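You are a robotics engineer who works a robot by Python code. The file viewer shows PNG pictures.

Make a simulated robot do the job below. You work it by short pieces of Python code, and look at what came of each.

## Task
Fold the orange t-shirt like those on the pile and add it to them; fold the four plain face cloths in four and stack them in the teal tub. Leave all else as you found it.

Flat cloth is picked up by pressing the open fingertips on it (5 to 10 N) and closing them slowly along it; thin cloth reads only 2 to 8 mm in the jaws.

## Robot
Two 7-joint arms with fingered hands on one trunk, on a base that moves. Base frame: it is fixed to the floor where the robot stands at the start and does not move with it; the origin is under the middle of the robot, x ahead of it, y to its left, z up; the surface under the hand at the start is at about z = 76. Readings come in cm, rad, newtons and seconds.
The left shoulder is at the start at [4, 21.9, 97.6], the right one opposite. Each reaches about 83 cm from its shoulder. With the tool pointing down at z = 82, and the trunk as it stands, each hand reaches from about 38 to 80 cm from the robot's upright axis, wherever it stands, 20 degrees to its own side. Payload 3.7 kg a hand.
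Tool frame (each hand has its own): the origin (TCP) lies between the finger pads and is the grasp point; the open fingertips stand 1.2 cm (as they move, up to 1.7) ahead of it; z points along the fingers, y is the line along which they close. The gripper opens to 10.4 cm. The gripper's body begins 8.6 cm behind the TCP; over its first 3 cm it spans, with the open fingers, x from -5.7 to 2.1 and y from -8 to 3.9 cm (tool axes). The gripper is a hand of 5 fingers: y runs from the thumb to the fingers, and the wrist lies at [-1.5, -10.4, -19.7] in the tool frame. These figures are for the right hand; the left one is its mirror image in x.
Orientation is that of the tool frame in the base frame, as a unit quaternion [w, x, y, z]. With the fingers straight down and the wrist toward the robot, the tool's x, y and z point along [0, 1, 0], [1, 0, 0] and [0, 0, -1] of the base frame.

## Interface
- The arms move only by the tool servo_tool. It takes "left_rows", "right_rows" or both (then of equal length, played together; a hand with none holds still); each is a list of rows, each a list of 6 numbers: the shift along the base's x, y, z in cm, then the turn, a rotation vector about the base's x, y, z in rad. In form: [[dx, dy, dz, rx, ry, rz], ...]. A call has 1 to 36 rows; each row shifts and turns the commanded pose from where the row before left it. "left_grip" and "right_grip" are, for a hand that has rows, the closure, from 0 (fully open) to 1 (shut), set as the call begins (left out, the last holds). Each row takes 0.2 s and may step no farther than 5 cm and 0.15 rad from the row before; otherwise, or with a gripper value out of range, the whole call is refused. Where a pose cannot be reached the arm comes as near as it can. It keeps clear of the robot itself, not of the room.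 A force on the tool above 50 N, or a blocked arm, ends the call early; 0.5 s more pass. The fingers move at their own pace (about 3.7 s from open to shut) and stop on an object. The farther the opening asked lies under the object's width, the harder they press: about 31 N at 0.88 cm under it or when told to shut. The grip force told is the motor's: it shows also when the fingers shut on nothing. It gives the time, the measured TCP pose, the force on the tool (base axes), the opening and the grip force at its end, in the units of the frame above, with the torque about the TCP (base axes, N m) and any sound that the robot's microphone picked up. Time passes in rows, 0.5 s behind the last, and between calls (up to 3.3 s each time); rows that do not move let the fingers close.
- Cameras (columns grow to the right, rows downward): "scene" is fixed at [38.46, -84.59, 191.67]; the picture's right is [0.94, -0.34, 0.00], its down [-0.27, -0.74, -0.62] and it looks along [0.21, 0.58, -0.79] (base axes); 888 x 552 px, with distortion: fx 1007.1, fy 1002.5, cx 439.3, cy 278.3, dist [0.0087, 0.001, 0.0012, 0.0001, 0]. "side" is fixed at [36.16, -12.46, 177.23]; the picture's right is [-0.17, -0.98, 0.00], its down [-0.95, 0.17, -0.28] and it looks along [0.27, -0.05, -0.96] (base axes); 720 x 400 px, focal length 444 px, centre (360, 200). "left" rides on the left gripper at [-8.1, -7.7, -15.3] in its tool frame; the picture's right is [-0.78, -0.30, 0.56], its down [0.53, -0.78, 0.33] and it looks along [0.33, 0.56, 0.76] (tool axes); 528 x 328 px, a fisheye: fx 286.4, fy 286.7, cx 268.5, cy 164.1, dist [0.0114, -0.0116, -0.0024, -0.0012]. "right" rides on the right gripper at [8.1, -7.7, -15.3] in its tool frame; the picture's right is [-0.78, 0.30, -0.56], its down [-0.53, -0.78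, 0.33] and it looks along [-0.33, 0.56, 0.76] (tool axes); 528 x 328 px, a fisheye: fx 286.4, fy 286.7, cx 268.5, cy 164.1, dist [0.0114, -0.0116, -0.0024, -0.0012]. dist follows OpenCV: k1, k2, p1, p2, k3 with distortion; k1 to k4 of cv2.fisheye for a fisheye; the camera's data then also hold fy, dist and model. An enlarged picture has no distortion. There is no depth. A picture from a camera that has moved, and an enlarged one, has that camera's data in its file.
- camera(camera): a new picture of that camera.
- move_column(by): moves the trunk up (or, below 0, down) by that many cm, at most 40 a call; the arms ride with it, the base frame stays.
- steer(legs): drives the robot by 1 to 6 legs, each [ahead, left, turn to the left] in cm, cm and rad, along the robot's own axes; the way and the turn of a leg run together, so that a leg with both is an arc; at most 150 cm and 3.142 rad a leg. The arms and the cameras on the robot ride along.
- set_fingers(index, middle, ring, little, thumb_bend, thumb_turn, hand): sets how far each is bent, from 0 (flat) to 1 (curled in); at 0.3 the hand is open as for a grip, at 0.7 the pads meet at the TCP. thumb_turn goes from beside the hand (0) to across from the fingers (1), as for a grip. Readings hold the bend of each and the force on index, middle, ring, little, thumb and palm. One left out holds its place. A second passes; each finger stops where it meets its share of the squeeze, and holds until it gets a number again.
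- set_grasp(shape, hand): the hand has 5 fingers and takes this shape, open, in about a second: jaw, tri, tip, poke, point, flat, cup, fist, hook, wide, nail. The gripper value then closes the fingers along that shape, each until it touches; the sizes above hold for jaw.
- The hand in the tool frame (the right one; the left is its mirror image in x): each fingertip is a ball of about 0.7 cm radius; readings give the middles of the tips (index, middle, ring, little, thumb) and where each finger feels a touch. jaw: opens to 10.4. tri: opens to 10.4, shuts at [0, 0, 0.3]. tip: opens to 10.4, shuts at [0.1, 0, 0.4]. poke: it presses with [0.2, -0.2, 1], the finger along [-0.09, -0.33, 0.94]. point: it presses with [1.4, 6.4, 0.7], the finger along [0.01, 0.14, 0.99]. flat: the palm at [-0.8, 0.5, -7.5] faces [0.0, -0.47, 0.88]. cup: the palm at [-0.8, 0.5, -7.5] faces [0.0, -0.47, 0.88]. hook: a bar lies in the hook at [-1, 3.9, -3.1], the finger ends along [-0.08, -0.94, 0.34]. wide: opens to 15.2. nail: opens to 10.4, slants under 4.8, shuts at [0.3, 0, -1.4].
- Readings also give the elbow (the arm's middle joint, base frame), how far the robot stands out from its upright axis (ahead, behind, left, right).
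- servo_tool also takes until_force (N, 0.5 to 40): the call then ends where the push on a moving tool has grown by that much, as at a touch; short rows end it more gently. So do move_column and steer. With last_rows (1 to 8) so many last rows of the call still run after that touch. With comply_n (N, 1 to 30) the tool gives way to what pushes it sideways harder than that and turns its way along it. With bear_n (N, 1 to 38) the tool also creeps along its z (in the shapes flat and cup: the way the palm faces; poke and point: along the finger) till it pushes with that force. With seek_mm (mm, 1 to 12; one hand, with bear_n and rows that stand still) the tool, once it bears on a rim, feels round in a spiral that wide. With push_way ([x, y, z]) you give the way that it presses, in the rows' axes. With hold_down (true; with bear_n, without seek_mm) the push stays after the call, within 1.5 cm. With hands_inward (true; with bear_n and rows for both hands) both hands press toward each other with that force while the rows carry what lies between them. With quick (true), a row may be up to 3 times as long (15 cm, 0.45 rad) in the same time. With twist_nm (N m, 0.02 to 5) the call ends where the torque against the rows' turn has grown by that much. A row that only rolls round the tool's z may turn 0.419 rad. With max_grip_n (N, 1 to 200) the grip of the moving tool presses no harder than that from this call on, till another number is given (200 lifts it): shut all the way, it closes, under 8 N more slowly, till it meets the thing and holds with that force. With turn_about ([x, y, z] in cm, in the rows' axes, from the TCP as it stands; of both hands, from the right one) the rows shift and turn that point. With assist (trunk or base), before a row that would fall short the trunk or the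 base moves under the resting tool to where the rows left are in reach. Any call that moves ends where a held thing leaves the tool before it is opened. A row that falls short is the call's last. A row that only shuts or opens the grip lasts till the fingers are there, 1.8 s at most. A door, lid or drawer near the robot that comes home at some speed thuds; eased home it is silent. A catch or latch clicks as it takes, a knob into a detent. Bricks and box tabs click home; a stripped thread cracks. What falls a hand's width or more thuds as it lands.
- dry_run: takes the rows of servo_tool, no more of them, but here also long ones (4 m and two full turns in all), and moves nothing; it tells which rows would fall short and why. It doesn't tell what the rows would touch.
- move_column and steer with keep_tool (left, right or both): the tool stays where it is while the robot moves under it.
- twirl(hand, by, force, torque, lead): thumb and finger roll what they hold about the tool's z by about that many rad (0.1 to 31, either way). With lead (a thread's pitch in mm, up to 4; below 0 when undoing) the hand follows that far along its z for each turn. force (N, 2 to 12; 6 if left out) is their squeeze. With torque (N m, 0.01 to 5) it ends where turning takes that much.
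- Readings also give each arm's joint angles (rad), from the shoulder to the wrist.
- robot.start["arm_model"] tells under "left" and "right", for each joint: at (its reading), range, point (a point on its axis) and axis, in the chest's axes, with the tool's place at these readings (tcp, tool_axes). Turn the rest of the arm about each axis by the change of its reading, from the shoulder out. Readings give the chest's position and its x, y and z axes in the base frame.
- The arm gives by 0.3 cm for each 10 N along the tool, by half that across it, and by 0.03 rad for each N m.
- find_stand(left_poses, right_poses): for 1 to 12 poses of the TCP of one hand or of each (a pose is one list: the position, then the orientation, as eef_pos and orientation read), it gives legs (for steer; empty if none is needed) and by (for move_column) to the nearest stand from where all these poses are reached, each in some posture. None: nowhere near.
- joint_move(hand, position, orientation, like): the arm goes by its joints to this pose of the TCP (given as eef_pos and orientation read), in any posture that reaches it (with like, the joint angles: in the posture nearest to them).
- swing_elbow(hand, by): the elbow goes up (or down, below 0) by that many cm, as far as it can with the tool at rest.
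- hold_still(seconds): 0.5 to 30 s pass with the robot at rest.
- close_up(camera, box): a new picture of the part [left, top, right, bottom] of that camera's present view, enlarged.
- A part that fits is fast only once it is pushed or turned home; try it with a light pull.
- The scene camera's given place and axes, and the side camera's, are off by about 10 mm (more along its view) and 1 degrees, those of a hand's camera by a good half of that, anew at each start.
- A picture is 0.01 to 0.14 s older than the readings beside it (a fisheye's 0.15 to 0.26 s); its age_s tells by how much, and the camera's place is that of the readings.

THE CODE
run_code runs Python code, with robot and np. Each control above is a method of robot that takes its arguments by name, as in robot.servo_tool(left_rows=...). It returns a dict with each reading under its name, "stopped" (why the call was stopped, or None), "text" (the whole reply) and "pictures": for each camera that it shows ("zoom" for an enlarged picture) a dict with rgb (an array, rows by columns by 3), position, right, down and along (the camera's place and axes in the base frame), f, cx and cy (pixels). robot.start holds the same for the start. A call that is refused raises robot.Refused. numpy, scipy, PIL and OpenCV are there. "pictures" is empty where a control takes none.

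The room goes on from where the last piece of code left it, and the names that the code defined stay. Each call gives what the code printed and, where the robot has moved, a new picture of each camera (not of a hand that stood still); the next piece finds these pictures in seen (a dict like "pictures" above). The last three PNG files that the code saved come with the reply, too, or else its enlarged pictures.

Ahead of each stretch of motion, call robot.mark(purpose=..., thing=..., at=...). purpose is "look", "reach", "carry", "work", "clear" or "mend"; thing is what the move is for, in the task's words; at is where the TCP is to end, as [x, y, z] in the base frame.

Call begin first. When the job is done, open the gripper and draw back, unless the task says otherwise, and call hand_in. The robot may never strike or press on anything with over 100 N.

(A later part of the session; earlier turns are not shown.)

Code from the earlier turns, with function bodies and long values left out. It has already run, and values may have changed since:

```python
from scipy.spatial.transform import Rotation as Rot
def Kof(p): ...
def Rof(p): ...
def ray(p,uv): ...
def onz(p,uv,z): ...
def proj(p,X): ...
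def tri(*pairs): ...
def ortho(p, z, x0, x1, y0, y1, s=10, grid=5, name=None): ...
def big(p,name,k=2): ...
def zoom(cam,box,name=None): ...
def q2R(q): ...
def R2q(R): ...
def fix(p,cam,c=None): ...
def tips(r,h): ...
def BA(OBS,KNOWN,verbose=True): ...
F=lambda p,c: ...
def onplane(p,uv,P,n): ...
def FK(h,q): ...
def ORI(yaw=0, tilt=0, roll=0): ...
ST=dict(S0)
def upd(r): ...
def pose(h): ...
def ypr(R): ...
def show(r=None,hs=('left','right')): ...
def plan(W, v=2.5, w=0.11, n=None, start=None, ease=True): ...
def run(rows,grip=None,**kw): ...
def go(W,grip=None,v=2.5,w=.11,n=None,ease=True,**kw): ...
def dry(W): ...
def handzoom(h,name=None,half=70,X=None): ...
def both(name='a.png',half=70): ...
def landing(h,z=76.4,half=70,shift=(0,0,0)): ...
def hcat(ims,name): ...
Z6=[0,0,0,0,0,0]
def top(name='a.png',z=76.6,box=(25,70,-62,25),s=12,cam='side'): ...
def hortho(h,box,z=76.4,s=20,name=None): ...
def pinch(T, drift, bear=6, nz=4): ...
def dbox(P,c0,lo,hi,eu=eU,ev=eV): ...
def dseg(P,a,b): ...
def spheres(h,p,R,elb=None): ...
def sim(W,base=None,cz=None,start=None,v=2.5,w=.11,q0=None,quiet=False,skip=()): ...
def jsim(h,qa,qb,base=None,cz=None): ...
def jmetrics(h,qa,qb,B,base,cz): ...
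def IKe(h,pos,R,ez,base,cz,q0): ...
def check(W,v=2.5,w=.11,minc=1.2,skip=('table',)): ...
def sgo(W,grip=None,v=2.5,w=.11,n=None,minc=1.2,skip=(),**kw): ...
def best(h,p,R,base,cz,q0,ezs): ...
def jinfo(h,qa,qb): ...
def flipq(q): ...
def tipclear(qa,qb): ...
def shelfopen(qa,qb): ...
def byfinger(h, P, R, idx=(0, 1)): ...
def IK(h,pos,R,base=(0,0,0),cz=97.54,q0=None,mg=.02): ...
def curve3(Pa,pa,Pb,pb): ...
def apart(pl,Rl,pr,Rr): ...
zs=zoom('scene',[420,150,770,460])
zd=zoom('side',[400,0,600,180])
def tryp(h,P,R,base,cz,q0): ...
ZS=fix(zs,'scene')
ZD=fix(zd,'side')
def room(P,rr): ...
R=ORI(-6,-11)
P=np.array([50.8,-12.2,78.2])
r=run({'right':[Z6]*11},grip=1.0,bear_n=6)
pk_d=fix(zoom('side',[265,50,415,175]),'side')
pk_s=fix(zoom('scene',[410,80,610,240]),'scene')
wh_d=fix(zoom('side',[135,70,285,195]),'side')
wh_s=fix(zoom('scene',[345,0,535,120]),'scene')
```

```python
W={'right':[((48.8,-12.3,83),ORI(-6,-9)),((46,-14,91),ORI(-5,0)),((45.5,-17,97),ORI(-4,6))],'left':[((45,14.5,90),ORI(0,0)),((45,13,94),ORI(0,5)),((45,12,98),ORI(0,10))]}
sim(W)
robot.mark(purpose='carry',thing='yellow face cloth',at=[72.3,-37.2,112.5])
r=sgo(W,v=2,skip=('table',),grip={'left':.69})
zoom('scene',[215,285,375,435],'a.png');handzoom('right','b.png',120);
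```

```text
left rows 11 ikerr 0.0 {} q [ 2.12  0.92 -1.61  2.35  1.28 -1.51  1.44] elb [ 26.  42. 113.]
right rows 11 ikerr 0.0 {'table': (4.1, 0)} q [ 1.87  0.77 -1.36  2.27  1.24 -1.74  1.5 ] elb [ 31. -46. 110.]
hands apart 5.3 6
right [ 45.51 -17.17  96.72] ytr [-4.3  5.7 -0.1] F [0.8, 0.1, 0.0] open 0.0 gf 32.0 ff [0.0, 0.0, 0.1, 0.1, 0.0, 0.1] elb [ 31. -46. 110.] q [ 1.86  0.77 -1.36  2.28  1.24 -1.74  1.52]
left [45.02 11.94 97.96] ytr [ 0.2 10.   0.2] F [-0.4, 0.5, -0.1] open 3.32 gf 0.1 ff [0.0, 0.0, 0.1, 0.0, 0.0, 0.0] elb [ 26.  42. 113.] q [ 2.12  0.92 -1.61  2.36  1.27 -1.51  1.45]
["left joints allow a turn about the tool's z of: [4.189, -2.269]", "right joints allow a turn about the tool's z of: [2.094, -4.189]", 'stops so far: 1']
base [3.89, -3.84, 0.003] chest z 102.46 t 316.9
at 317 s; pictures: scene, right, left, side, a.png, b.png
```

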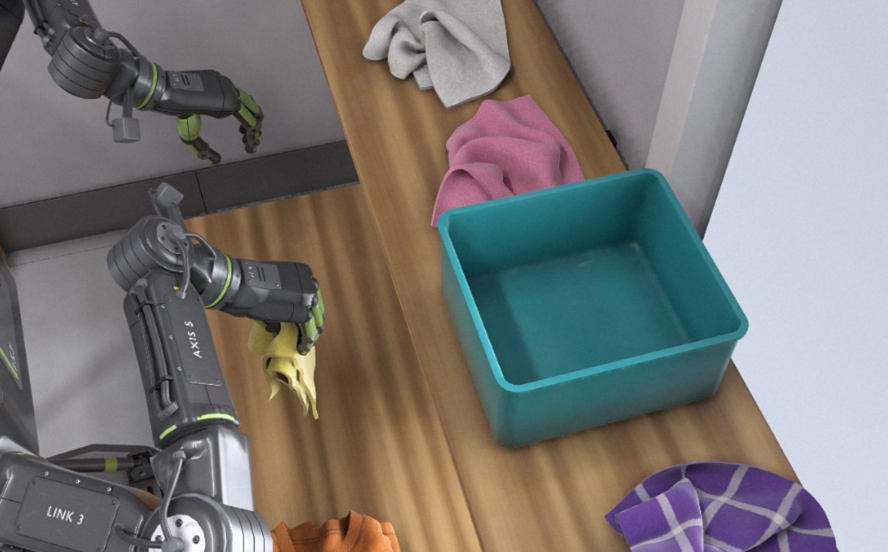

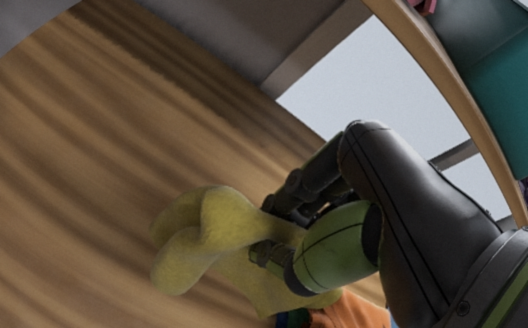

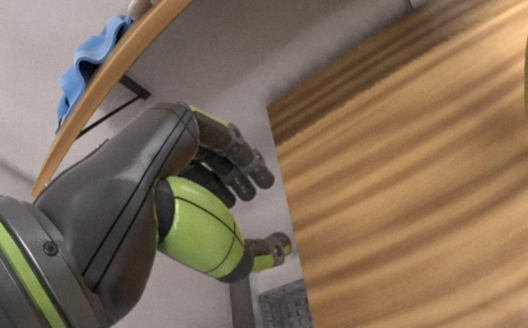

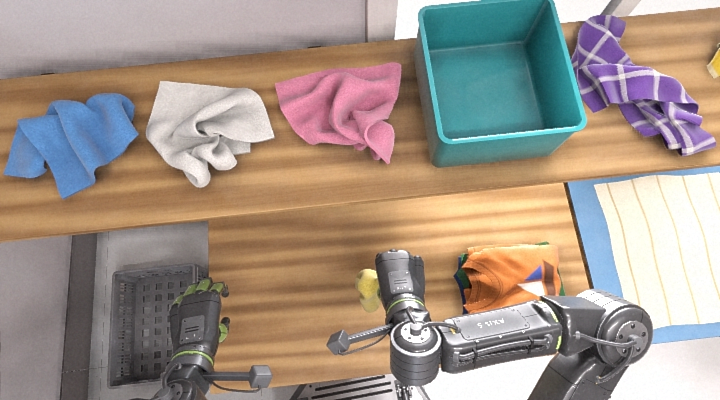

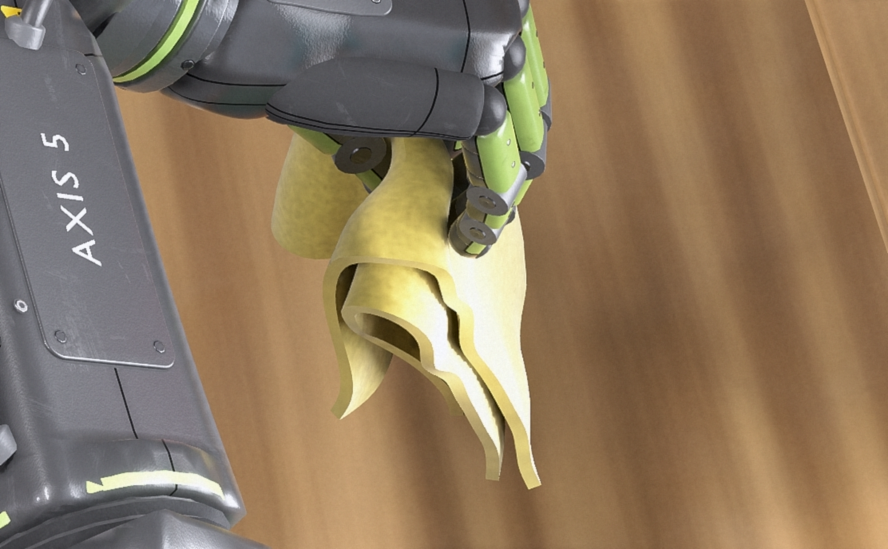

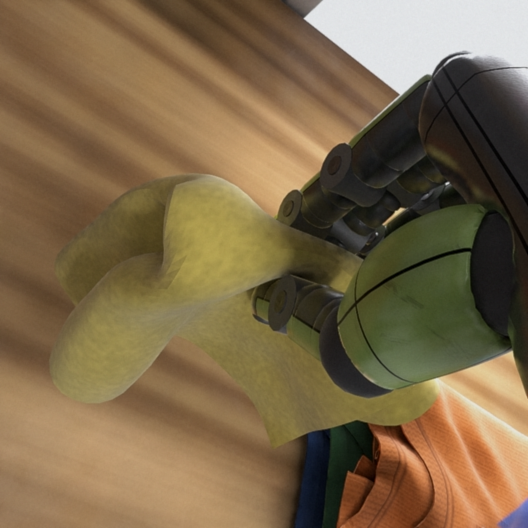

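```python
A=fix(zoom('scene',[215,285,375,435]),'scene');B=fix(handzoom('right',None,120),'right');D=fix(zoom('side',[335,245,415,325],'a.png'),'side')
P=pose('right')[0]
x=tri((A,(341,417)),(B,(275,446)));print('c4',x,x[0]-P)
def ony(p,uv,y):
    d=ray(p,uv)[0];o_=np.array(p['position']);return o_+d*(y-o_[1])/d[1]
for nm,uv in [('c1',(535,488)),('c2',(493,480)),('c3',(455,412)),('ridge',(385,262))]:
    print(nm,[(ony(A,uv,P[1]+dy)-P).round(1).tolist() for dy in (-1.5,-3,-4.5,-6)])
```

```text
c4 (array([ 40.37, -21.87,  90.56]), [0.05, 0.05]) [-5.14 -4.7  -6.16]
c1 [[0.8, -1.5, -19.5], [0.6, -3.0, -16.9], [0.4, -4.5, -14.4], [0.2, -6.0, -11.8]]
c2 [[-0.6, -1.5, -18.1], [-0.8, -3.0, -15.6], [-0.9, -4.5, -13.0], [-1.1, -6.0, -10.5]]
c3 [[-1.4, -1.5, -13.1], [-1.5, -3.0, -10.6], [-1.7, -4.5, -8.2], [-1.8, -6.0, -5.8]]
ridge [[-2.6, -1.5, -3.2], [-2.7, -3.0, -1.0], [-2.8, -4.5, 1.2], [-2.9, -6.0, 3.4]]
at 319 s; pictures: a.png
```

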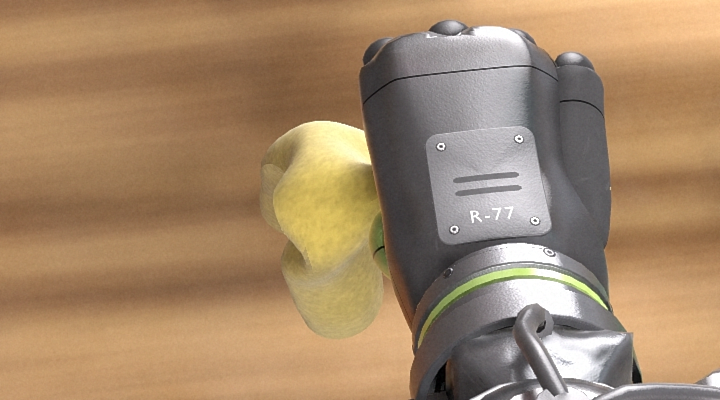

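```python
r=upd(robot.move_column(by=20));show(r)
eu=np.array([np.cos(np.radians(-4.3)),np.sin(np.radians(-4.3)),0]);ev=np.array([-eu[1],eu[0],0])
def TB(u,h,v=0.4,z0=109.6): return np.array([69.8,-37.2,z0+h])+eu*u+ev*v
u0=-6.3
W={'right':[((49,-26,128),ORI(-4,10)),((56,-34,133.8),ORI(-4,10)),(TB(u0-1,23),ORI(-4,8)),(TB(u0,19),ORI(-4,6)),(TB(u0,13),ORI(-4,4))]}
sim(W);print(check(W))
W2={'right':[(TB(u0+a,h),ORI(-4,t)) for a,h,t in [(1.5,11.3,3),(3.8,9.8,1),(5.2,7.3,-2),(6.8,4.8,-5),(7.8,3.2,-7)]]}
sim(W2,start={'right':W['right'][-1]})
```

```text
left [ 45.02  11.94 117.89] ytr [0.2 9.9 0.1] F [-0.3, 0.5, -0.2] open 3.32 gf 0.0 ff [0.1, 0.0, 0.0, 0.0, 0.0, 0.0] elb [ 26.  42. 133.] q [ 2.12  0.92 -1.61  2.36  1.28 -1.52  1.45]
right [ 45.51 -17.15 116.62] ytr [-4.3  5.7 -0.1] F [0.6, 0.2, -0.2] open 0.0 gf 31.4 ff [0.0, 0.0, 0.1, 0.0, 0.0, 0.0] elb [ 31. -46. 130.] q [ 1.86  0.77 -1.36  2.28  1.25 -1.74  1.52]
['stops so far: 1']
base [3.9, -3.84, 0.003] chest z 122.33 t 322.4
right rows 22 ikerr 0.0 {'tub': (5.9, 21)} q [ 1.82  0.9  -1.32  1.41  1.27 -1.43  0.56] elb [ 29. -49. 128.]
hands apart 7.4 0
[]
right rows 7 ikerr 0.0 {'shelf': (5.1, 6), 'tub': (3.5, 6)} q [ 1.7   0.59 -1.39  0.8   1.33 -1.32  0.28] elb [ 35. -42. 126.]
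at 322 s; pictures: scene, right, left, side
```

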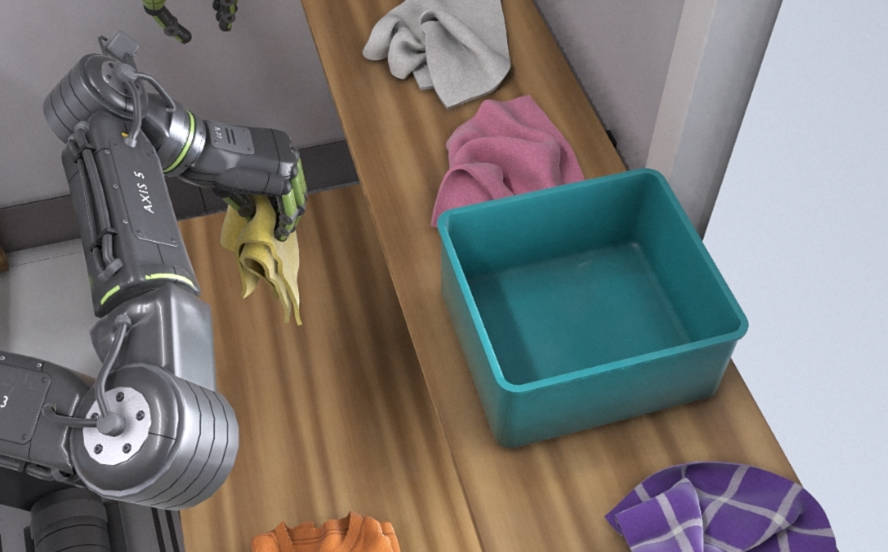

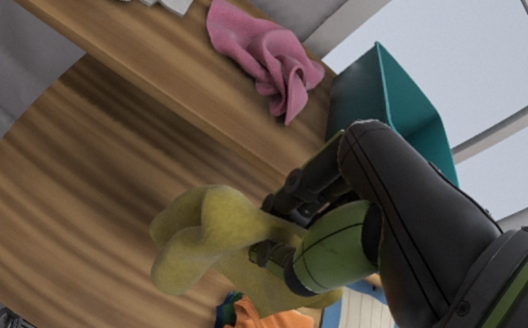

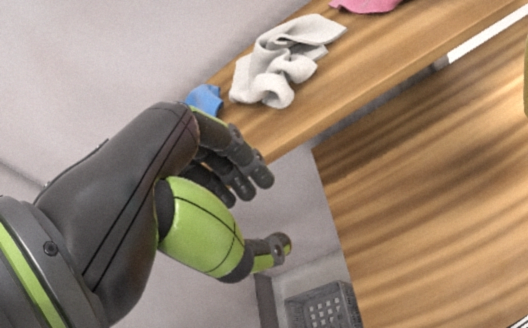

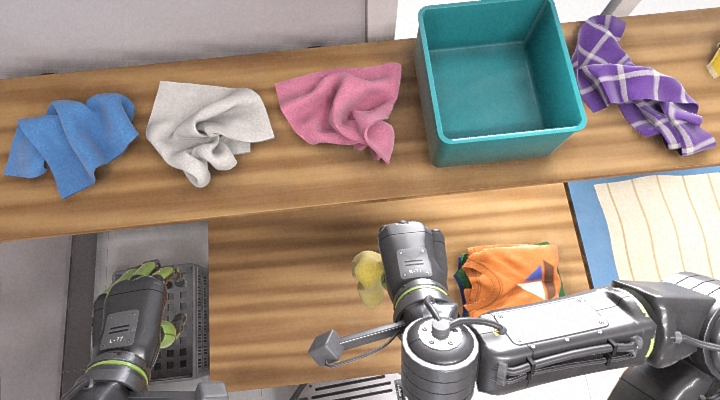

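```python
u0=-5.6
W={'right':[((49,-26,128),ORI(-4,10)),((56,-34,133.8),ORI(-4,10)),(TB(-5,23.3),ORI(-4,8)),(TB(-4.3,17),ORI(-4,5)),(TB(u0,12.6),ORI(-4,4))]}
r=sgo(W,v=2.4)
W2={'right':[(TB(u0+a,h),ORI(-4,t)) for a,h,t in [(1.5,11.3,3),(3.8,9.8,1),(5.0,7.6,-2)]]}
r=sgo(W2,v=1.2)
hcat([zoom('right',[90,128,330,328])['rgb'],zoom('side',[410,20,600,170])['rgb']],'a.png');zoom('scene',[440,150,760,420],'b.png');
```

```text
right [ 64.28 -36.39 122.31] ytr [-3.9  4.3  0.1] F [0.6, -0.2, 0.0] open 0.0 gf 31.2 ff [0.0, 0.0, 0.1, 0.0, 0.0, 0.0] elb [ 29. -49. 128.] q [ 1.82  0.89 -1.32  1.41  1.26 -1.43  0.56]
["right joints allow a turn about the tool's z of: [1.92, -1.396]", 'stops so far: 1']
base [3.89, -3.84, 0.003] chest z 122.28 t 328.7
right [ 69.2  -36.74 117.14] ytr [-4.  -2.2  0. ] F [0.2, -0.2, 0.3] open 0.0 gf 31.5 ff [0.0, 0.0, 0.0, 0.1, 0.0, 0.0] elb [ 33. -45. 127.] q [ 1.74  0.72 -1.34  1.08  1.27 -1.38  0.41]
["right joints allow a turn about the tool's z of: [1.396, -0.873]", 'stops so far: 1']
base [3.89, -3.84, 0.003] chest z 122.28 t 330.7
at 331 s; pictures: scene, right, side, a.png, b.png
```

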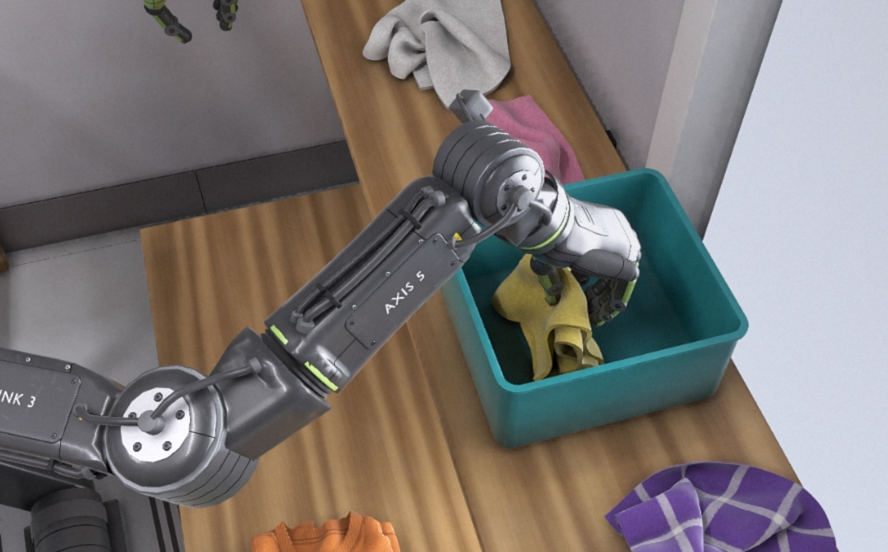

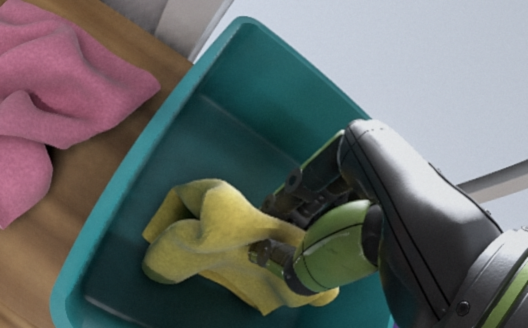

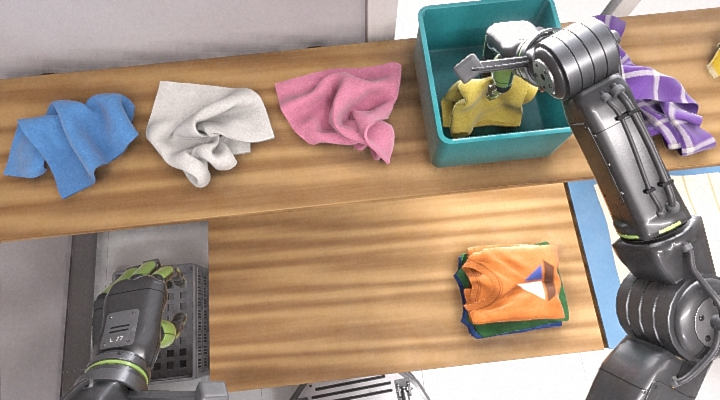

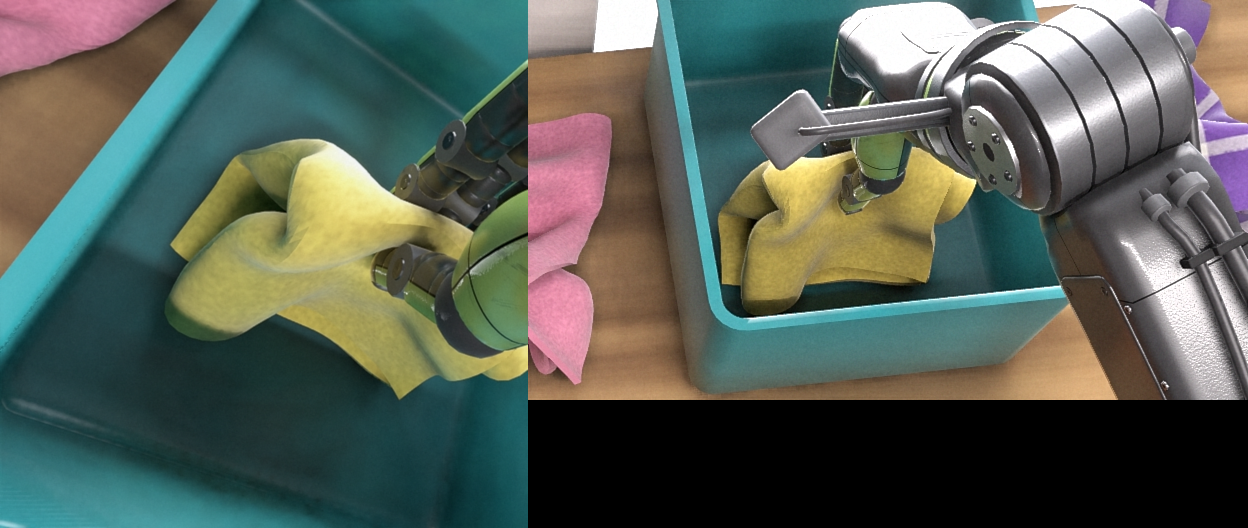

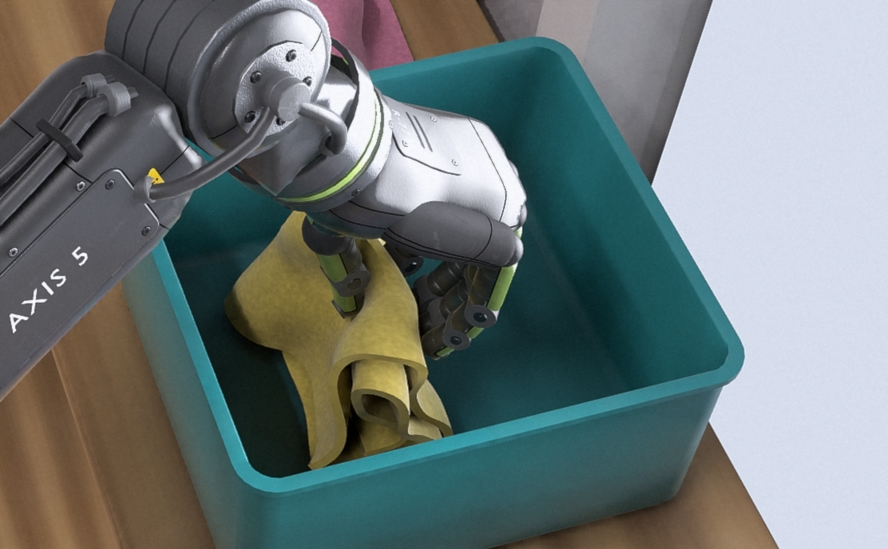

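```python
B=fix(zoom('right',[90,128,330,328]),'right');D=fix(zoom('side',[410,20,600,170]),'side');A=fix(zoom('scene',[440,150,760,420]),'scene')
def uvw(X): X=np.array(X).reshape(-1)-[69.8,-37.2,109.6];return np.array([X@eu,X@ev,X[2]]).round(1)
print('bottom left',uvw(tri((B,(171,245)),(D,(194,283)))[0]),uvw(onz(B,(171,245),110.2)))
print('c4',uvw(tri((B,(402,399)),(D,(400,282)),(A,(311,468)))[0]))
print('lobe',uvw(tri((B,(185,335)),(D,(228,314)))[0]))
print('TCP',uvw(pose('right')[0]))
```

```text
bottom left [-3.9  6.9  0.3] [-4.   6.8  0.6]
c4 [-5.9 -4.9  2.2]
lobe [-6.7  5.1  1.5]
TCP [-0.6  0.4  7.5]
at 331 s; pictures: 646_zoom.png, 647_zoom.png, 648_zoom.png
```

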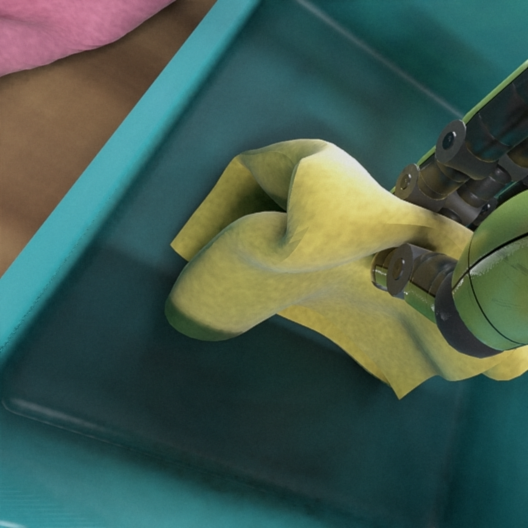

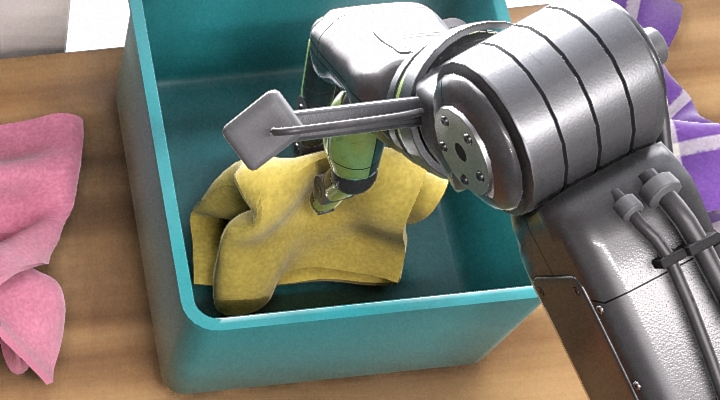

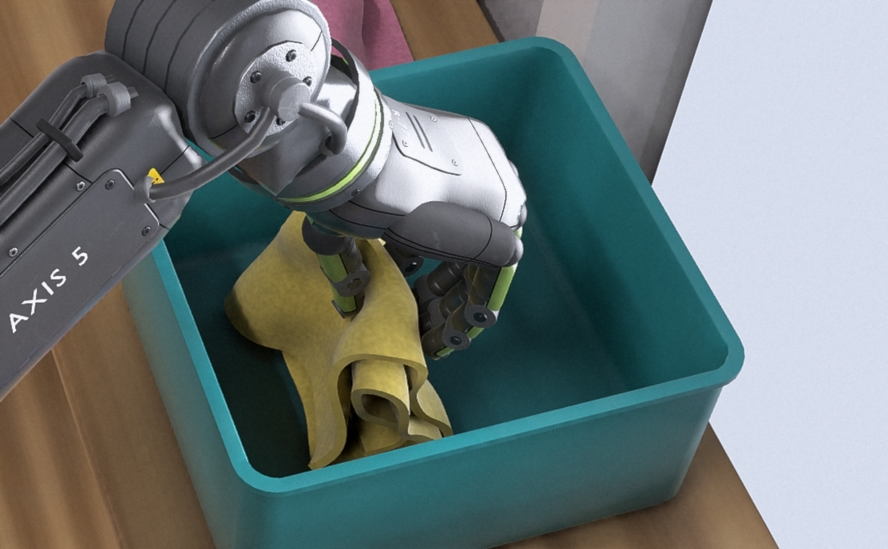

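```python
W2={'right':[(TB(1.8,5.5),ORI(-4,-5)),(TB(3.5,3.2),ORI(-4,-7))]}
r=sgo(W2,v=1.0)
B=fix(zoom('right',[70,148,330,328]),'right');D=fix(zoom('side',[410,20,600,170]),'side');A=fix(zoom('scene',[440,150,760,420]),'scene')
hcat([B['rgb'],D['rgb']],'a.png');hcat([A['rgb']],'b.png')
```

```text
right [ 73.28 -37.03 113.05] ytr [-4.2 -6.9 -0.3] F [-0.6, -0.8, 4.2] open 0.0 gf 30.6 ff [0.0, 0.1, 0.0, 0.1, 0.0, 0.1] elb [ 37. -39. 127.] q [ 1.7   0.5  -1.33  0.64  1.29 -1.32  0.19]
["right joints allow a turn about the tool's z of: [0.873, -0.349]", 'stops so far: 1']
base [3.89, -3.84, 0.002] chest z 122.26 t 332.7
at 333 s; pictures: scene, right, side, a.png, b.png
```

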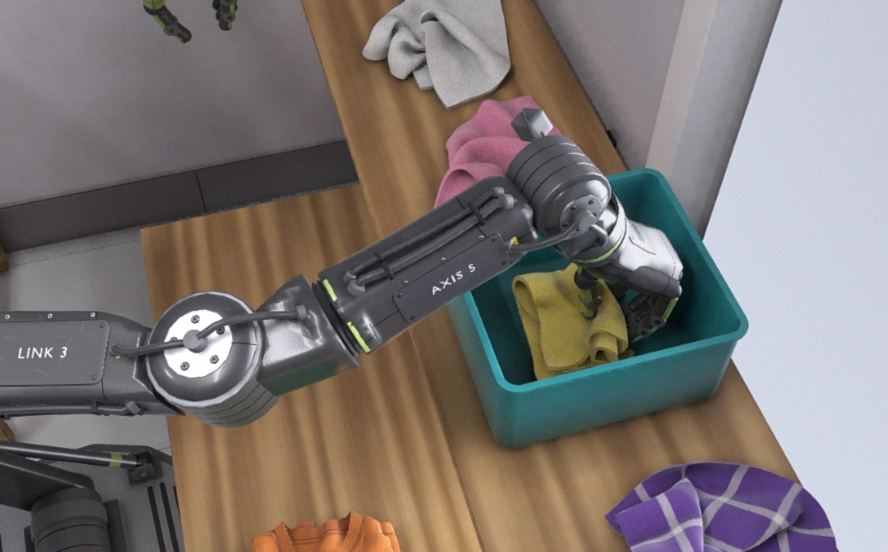

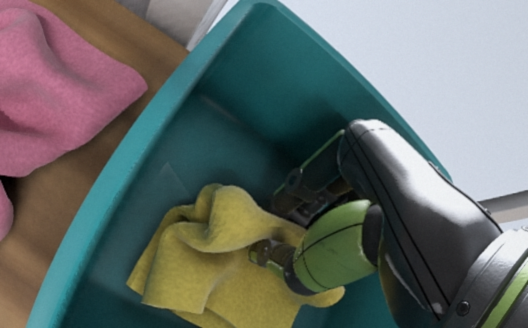

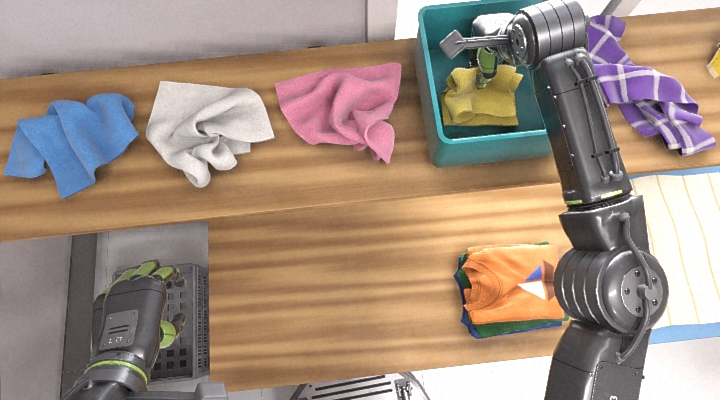

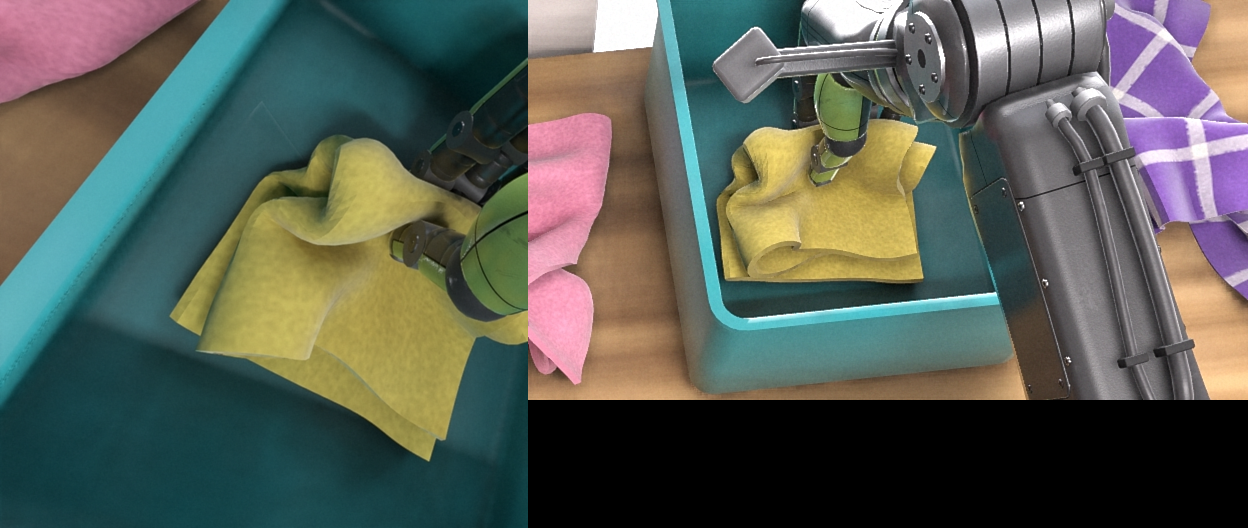

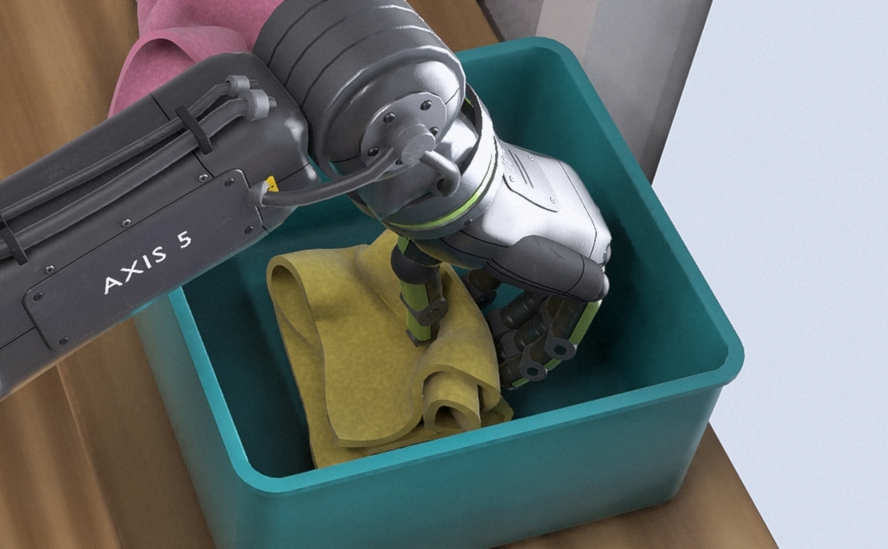

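```python
robot.mark(purpose='clear',thing='yellow face cloth',at=[68,-36,127])
r=run({'right':[[.05,0,-.03,0,0,0]]*10},grip=.5);show(r,['right'])
A=zoom('scene',[440,150,760,420],'b.png')
r=sgo({'right':[(TB(3.8,7),ORI(-4,-5)),(TB(1,15),ORI(-4,2)),(TB(-4,18,3),ORI(0,8))]},v=2.2,minc=.5)
B=fix(zoom('right',[100,128,360,328]),'right');D=fix(zoom('side',[410,20,600,170]),'side');A=fix(zoom('scene',[440,150,760,420]),'scene')
hcat([B['rgb'],D['rgb']],'a.png');hcat([A['rgb']],'c.png')
```

```text
right [ 73.77 -37.05 112.58] ytr [-4.2 -6.9 -0.3] F [0.4, 0.0, 1.6] open 2.59 gf 0.9 ff [0.0, 0.0, 0.0, 0.0, 0.0, 0.0] elb [ 37. -39. 127.] q [ 1.7   0.48 -1.33  0.59  1.29 -1.31  0.17]
["right joints allow a turn about the tool's z of: [0.698, -0.175]", 'stops so far: 1']
base [3.89, -3.84, 0.003] chest z 122.29 t 336.9
right [ 66.03 -33.86 127.6 ] ytr [ 0.1  7.8 -0. ] F [0.6, 0.1, 0.3] open 5.05 gf 0.0 ff [0.0, 0.1, 0.1, 0.0, 0.0, 0.0] elb [ 30. -47. 131.] q [ 1.9   0.79 -1.31  1.28  1.29 -1.42  0.48]
["right joints allow a turn about the tool's z of: [1.745, -1.047]", 'stops so far: 1']
base [3.89, -3.84, 0.003] chest z 122.34 t 340.2
at 340 s; pictures: scene, right, side, b.png, a.png, c.png
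```

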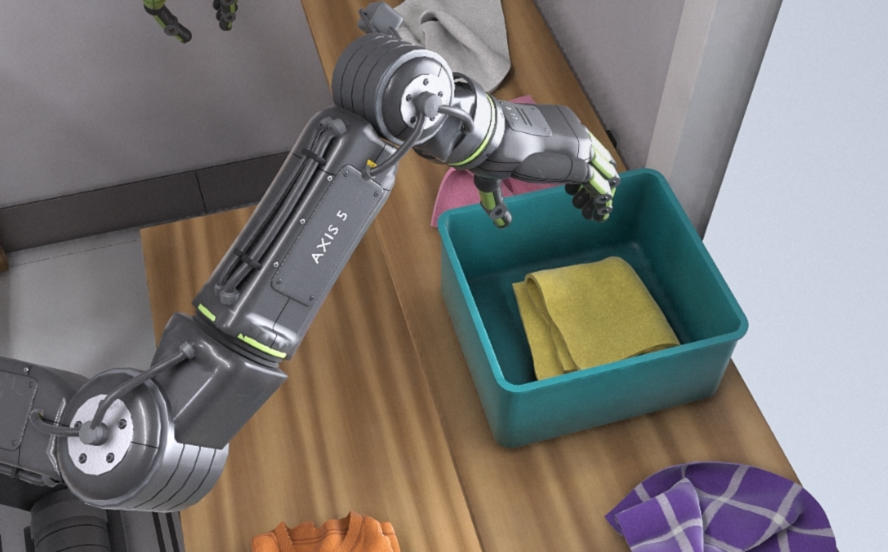

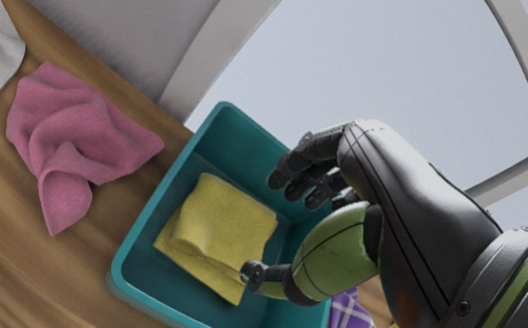

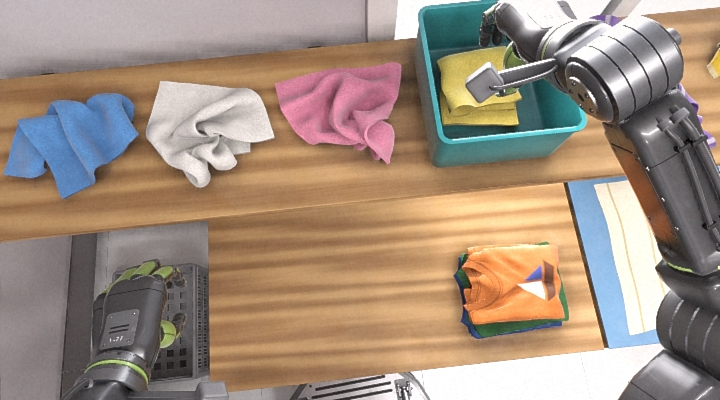

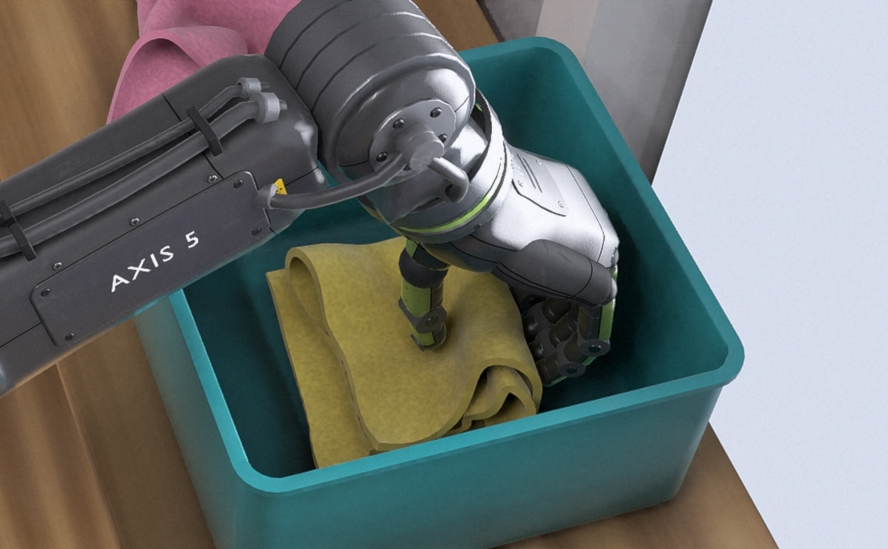

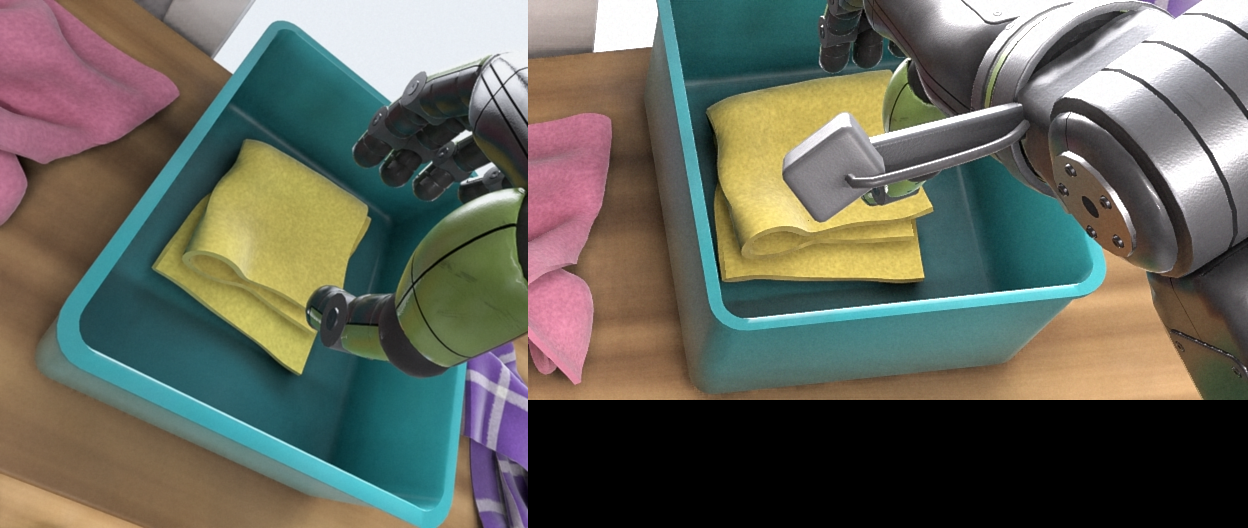

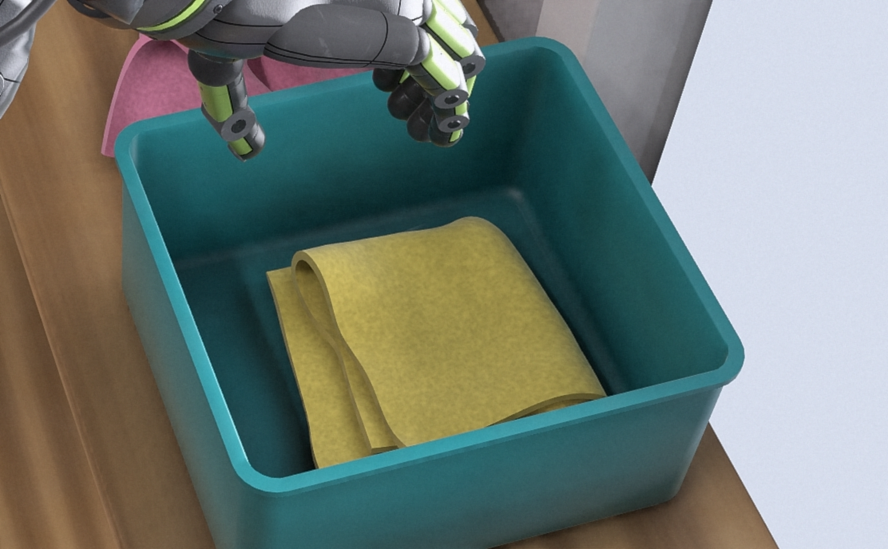

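```python
print('bottom L',uvw(tri((B,(152,266)),(D,(194,281)),(A,(267,272)))[0]))
print('bottom R',uvw(tri((B,(302,374)),(D,(396,281)))[0]))
print('loop L',uvw(tri((B,(184,258)),(D,(215,250)),(A,(296,258)))[0]))
print('c3',uvw(tri((D,(388,238)),(A,(372,449)))[0]))
print('c4',uvw(tri((D,(405,210)),(A,(405,448)))[0]),uvw(onz(D,(405,210),111.4)))
print('fold L',uvw(tri((B,(247,140)),(D,(181,106)),(A,(478,217)))[0]))
print('fold R',uvw(tri((B,(367,207)),(A,(604,396)))[0]))
hcat([hortho('right',(58,82,-49,-25),z=111,s=24)],'a.png')
```

```text
bottom L [-3.9  7.1  0.9]
bottom R [-4.8 -5.7  0.2]
loop L [-3.  6.  3.]
c3 [-2.9 -4.7  2.1]
c4 [-1.8 -5.6  3.1] [-1.  -6.3  1.8]
fold L [7.  6.5 2.7]
fold R [ 8.3 -5.3  2.9]
at 340 s; pictures: a.png
```

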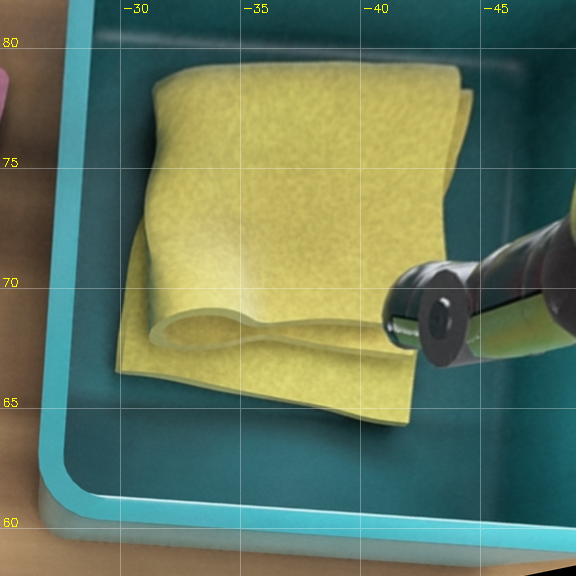

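```python
def simseq(segs,base,cz,start=None,q0=None):
    st={h:pose(h) for h in ('left','right')} if start is None else dict(start)
    q={h:np.array(ST[h+'_joint angles']) for h in st} if q0 is None else dict(q0)
    for nm,W in segs:
        rows=plan(W,start=st);S={};msg=nm+': '
        for h in ('left','right'):
            if h not in W:
                S[h]=[spheres(h,*st[h])]*len(next(iter(rows.values())));continue
            p,R=st[h];p=np.array(p,float);S[h]=[];em=0;Q=[];best={}
            for rw in rows[h]:
                p=p+rw[:3];R=Rot.from_rotvec(rw[3:]).as_matrix()@R
                q[h],e,pts=IK(h,p,R,base,cz,q[h]);em=max(em,e);Q.append(q[h]);P,rr=spheres(h,p,R,pts[3]);S[h].append((P,rr))
                for k,x in room(P,rr).items(): best[k]=min(best.get(k,99),round(float(x),1))
            Q=np.array(Q);st[h]=(p,R)
            msg+=f"{h[0]} e{em:.1f} j2 {Q[:,1].min():.2f} j4 {Q[:,3].min():.2f}..{Q[:,3].max():.2f} j6 {Q[:,5].min():.2f}..{Q[:,5].max():.2f} { {k:x for k,x in best.items() if x<3} } | "
        d=[(np.linalg.norm(a[0][:,None]-b[0][None],axis=2)-a[1][:,None]-b[1][None]).min() for a,b in zip(S['left'],S['right'])]
        print(msg,'apart',round(min(d),1))
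    return st,q
yl,yr=4,-15
xs=[(48,100.2),(47,98),(44,95.3),(40.2,91.5),(37.5,87.7)]
segs=[('shelf',{'left':[((68,16,122),ORI(-8,5)),((80.65,14.66,110.3),ORI(-10,0))],'right':[((68,-12,124),ORI(35,5)),((71.3,.4,110.3),ORI(55,0))]}),
('lift',{'left':[((76,13,122),ORI(-8,8)),((60,8,134),ORI(-5,18)),((49,yl,125),ORI(-5,15)),((47,yl,104),ORI(0,5))],'right':[((70,-2,122),ORI(60,5)),((58,-10,134),ORI(75,15)),((47,yr,125),ORI(90,10)),((46.5,yr,104),ORI(100,2))]}),
('lay',{'left':[((x,yl,z),ORI(0,t)) for (x,z),t in zip(xs,(3,0,-4,-10,-12))],'right':[((x,yr,z),ORI(y,0)) for (x,z),y in zip(xs,(102,106,112,120,128))]}),
('fold',{'left':[((41,yl,84.8),ORI(5,-6)),((44.5,yl,78.3),ORI(10,0))],'right':[((41,yr,85),ORI(133,0)),((44.5,yr,78.2),ORI(137,0))]}),
('centre',{'left':[((46,yl+3,84),ORI(5,0)),((52,16,92),ORI(0,0))],'right':[((44,yr,84),ORI(125,0)),((41.5,-6.5,78),ORI(90,0))]}),
('carry',{'right':[((42,-8,92),ORI(85,0)),((47,-20,112),ORI(40,8)),((54,-32,132),ORI(0,18)),(TB(-5,23),ORI(-4,12)),(TB(-4,14),ORI(-4,4)),(TB(4,5.5),ORI(-4,-7))]})]
for base,cz in [((11,1,0),115),((11,1,0),122)]:
    print(base,cz);simseq(segs,base,cz,start={h:(pose(h)[0]+[base[0]-3.9,base[1]+3.84,0],pose(h)[1]) for h in ('left','right')})
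```

```text
(11, 1, 0) 115
shelf: l e0.0 j2 0.29 j4 0.79..2.13 j6 -1.57..-1.19 {'wall': 2.1} | r e0.0 j2 0.25 j4 1.04..1.26 j6 -1.53..-1.30 {} |  apart 5.5
lift: l e0.0 j2 0.30 j4 0.81..2.34 j6 -1.63..-1.20 {'wall': 2.5} | r e0.0 j2 0.24 j4 0.86..2.01 j6 -1.72..-1.32 {} |  apart 5.5
lay: l e0.0 j2 0.24 j4 2.32..2.45 j6 -1.53..-1.49 {} | r e0.0 j2 0.95 j4 1.97..2.21 j6 -1.51..-1.42 {'shelf': 2.2, 'tub': 2.6} |  apart 9.0
fold: l e0.0 j2 0.14 j4 2.17..2.42 j6 -1.56..-1.51 {} | r e0.0 j2 0.80 j4 1.77..2.14 j6 -1.50..-1.45 {'shelf': 2.0} |  apart 8.1
centre: l e0.0 j2 0.17 j4 2.21..2.39 j6 -1.55..-1.15 {} | r e0.0 j2 0.83 j4 1.81..2.13 j6 -1.49..-1.02 {'shelf': 0.9} |  apart 8.2
carry: r e0.0 j2 0.65 j4 0.82..2.42 j6 -1.91..-1.04 {'tub': 1.6} |  apart 11.2
(11, 1, 0) 122
shelf: l e0.0 j2 0.35 j4 0.92..2.28 j6 -1.50..-1.07 {'wall': 2.1} | r e0.0 j2 0.31 j4 1.14..1.46 j6 -1.42..-1.18 {} |  apart 5.5
lift: l e0.0 j2 0.34 j4 0.95..2.38 j6 -1.58..-1.08 {'wall': 2.5} | r e0.0 j2 0.31 j4 1.10..2.05 j6 -1.57..-1.20 {} |  apart 5.5
lay: l e0.0 j2 0.22 j4 2.32..2.36 j6 -1.53..-1.48 {} | r e0.0 j2 0.99 j4 1.98..2.12 j6 -1.35..-1.28 {'shelf': 2.2, 'tub': 2.6} |  apart 9.0
fold: l e0.0 j2 0.13 j4 2.01..2.32 j6 -1.52..-1.50 {} | r e0.0 j2 0.75 j4 1.61..2.04 j6 -1.36..-1.31 {'shelf': 2.0} |  apart 8.1
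centre: l e0.0 j2 0.16 j4 2.06..2.30 j6 -1.51..-1.11 {} | r e0.0 j2 0.79 j4 1.67..1.98 j6 -1.35..-0.86 {'shelf': 0.9} |  apart 8.2
carry: r e0.0 j2 0.73 j4 1.01..2.45 j6 -1.77..-0.88 {'tub': 1.6} |  apart 11.2
at 340 s; pictures: none, as the robot has not moved
```

```python
print(tri((wh_d,(566,215)),(wh_s,(478,491))),onz(wh_d,(200,36),109.6),tri((wh_d,(489,262)),(wh_s,(356,402))))
def dirv(a): return np.array([np.cos(np.radians(a)),np.sin(np.radians(a)),0])
RL=ORI(25,0);RR=ORI(46,0)
pl=np.array([83.6,15.8,112.2])+3.8*dirv(208)-.2*RL[:,0];pr=np.array([69.5,-2.2,112.6])+3.5*dirv(49)
robot.mark(purpose='reach',thing='white face cloth',at=pl.tolist())
r=upd(robot.steer(legs=[[6.6,3.8,0]]));show(r)
W={'left':[((67,15,120.5),ORI(12,6)),(pl+[-1.8,0,4],ORI(23,1)),(pl,RL)],'right':[((71,-15,126),ORI(25,6)),(pr+[-.5,-2,4.5],ORI(44,1)),(pr,RR)]}
sim(W);print(check(W,skip=()))
```

```text
(array([ 69.66,  -2.28, 109.48]), [0.0, 0.0]) [[ 83.48478468  15.77328783 109.6       ]] (array([ 67.77,   1.9 , 109.56]), [0.03, 0.03])
left [ 51.81  15.94 117.86] ytr [0.2 9.8 0.1] F [-0.2, 0.3, -0.4] open 3.32 gf 0.0 ff [0.0, 0.1, 0.0, 0.0, 0.1, 0.0] elb [ 32.  46. 133.] q [ 2.13  0.92 -1.6   2.36  1.28 -1.52  1.45]
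right [ 72.83 -29.82 127.48] ytr [ 0.1  7.5 -0.1] F [0.4, -0.2, 0.4] open 5.05 gf 0.1 ff [0.0, 0.1, 0.0, 0.0, 0.0, 0.0] elb [ 37. -43. 131.] q [ 1.9   0.79 -1.31  1.29  1.29 -1.42  0.48]
['stops so far: 1']
base [10.4, -0.01, 0.004] chest z 122.34 t 341.9
left rows 18 ikerr 0.0 {'shelf': (4.9, 17), 'wall': (3.1, 17)} q [ 1.8   0.18 -1.73  0.79  1.25 -1.32  1.09] elb [ 45.  26. 129.]
right rows 18 ikerr 0.0 {'shelf': (5.3, 17)} q [ 1.63  0.26 -1.32  1.12  1.47 -1.19  0.05] elb [ 46. -28. 125.]
hands apart 3.1 13
[]
at 342 s; pictures: scene, right, left, side
```

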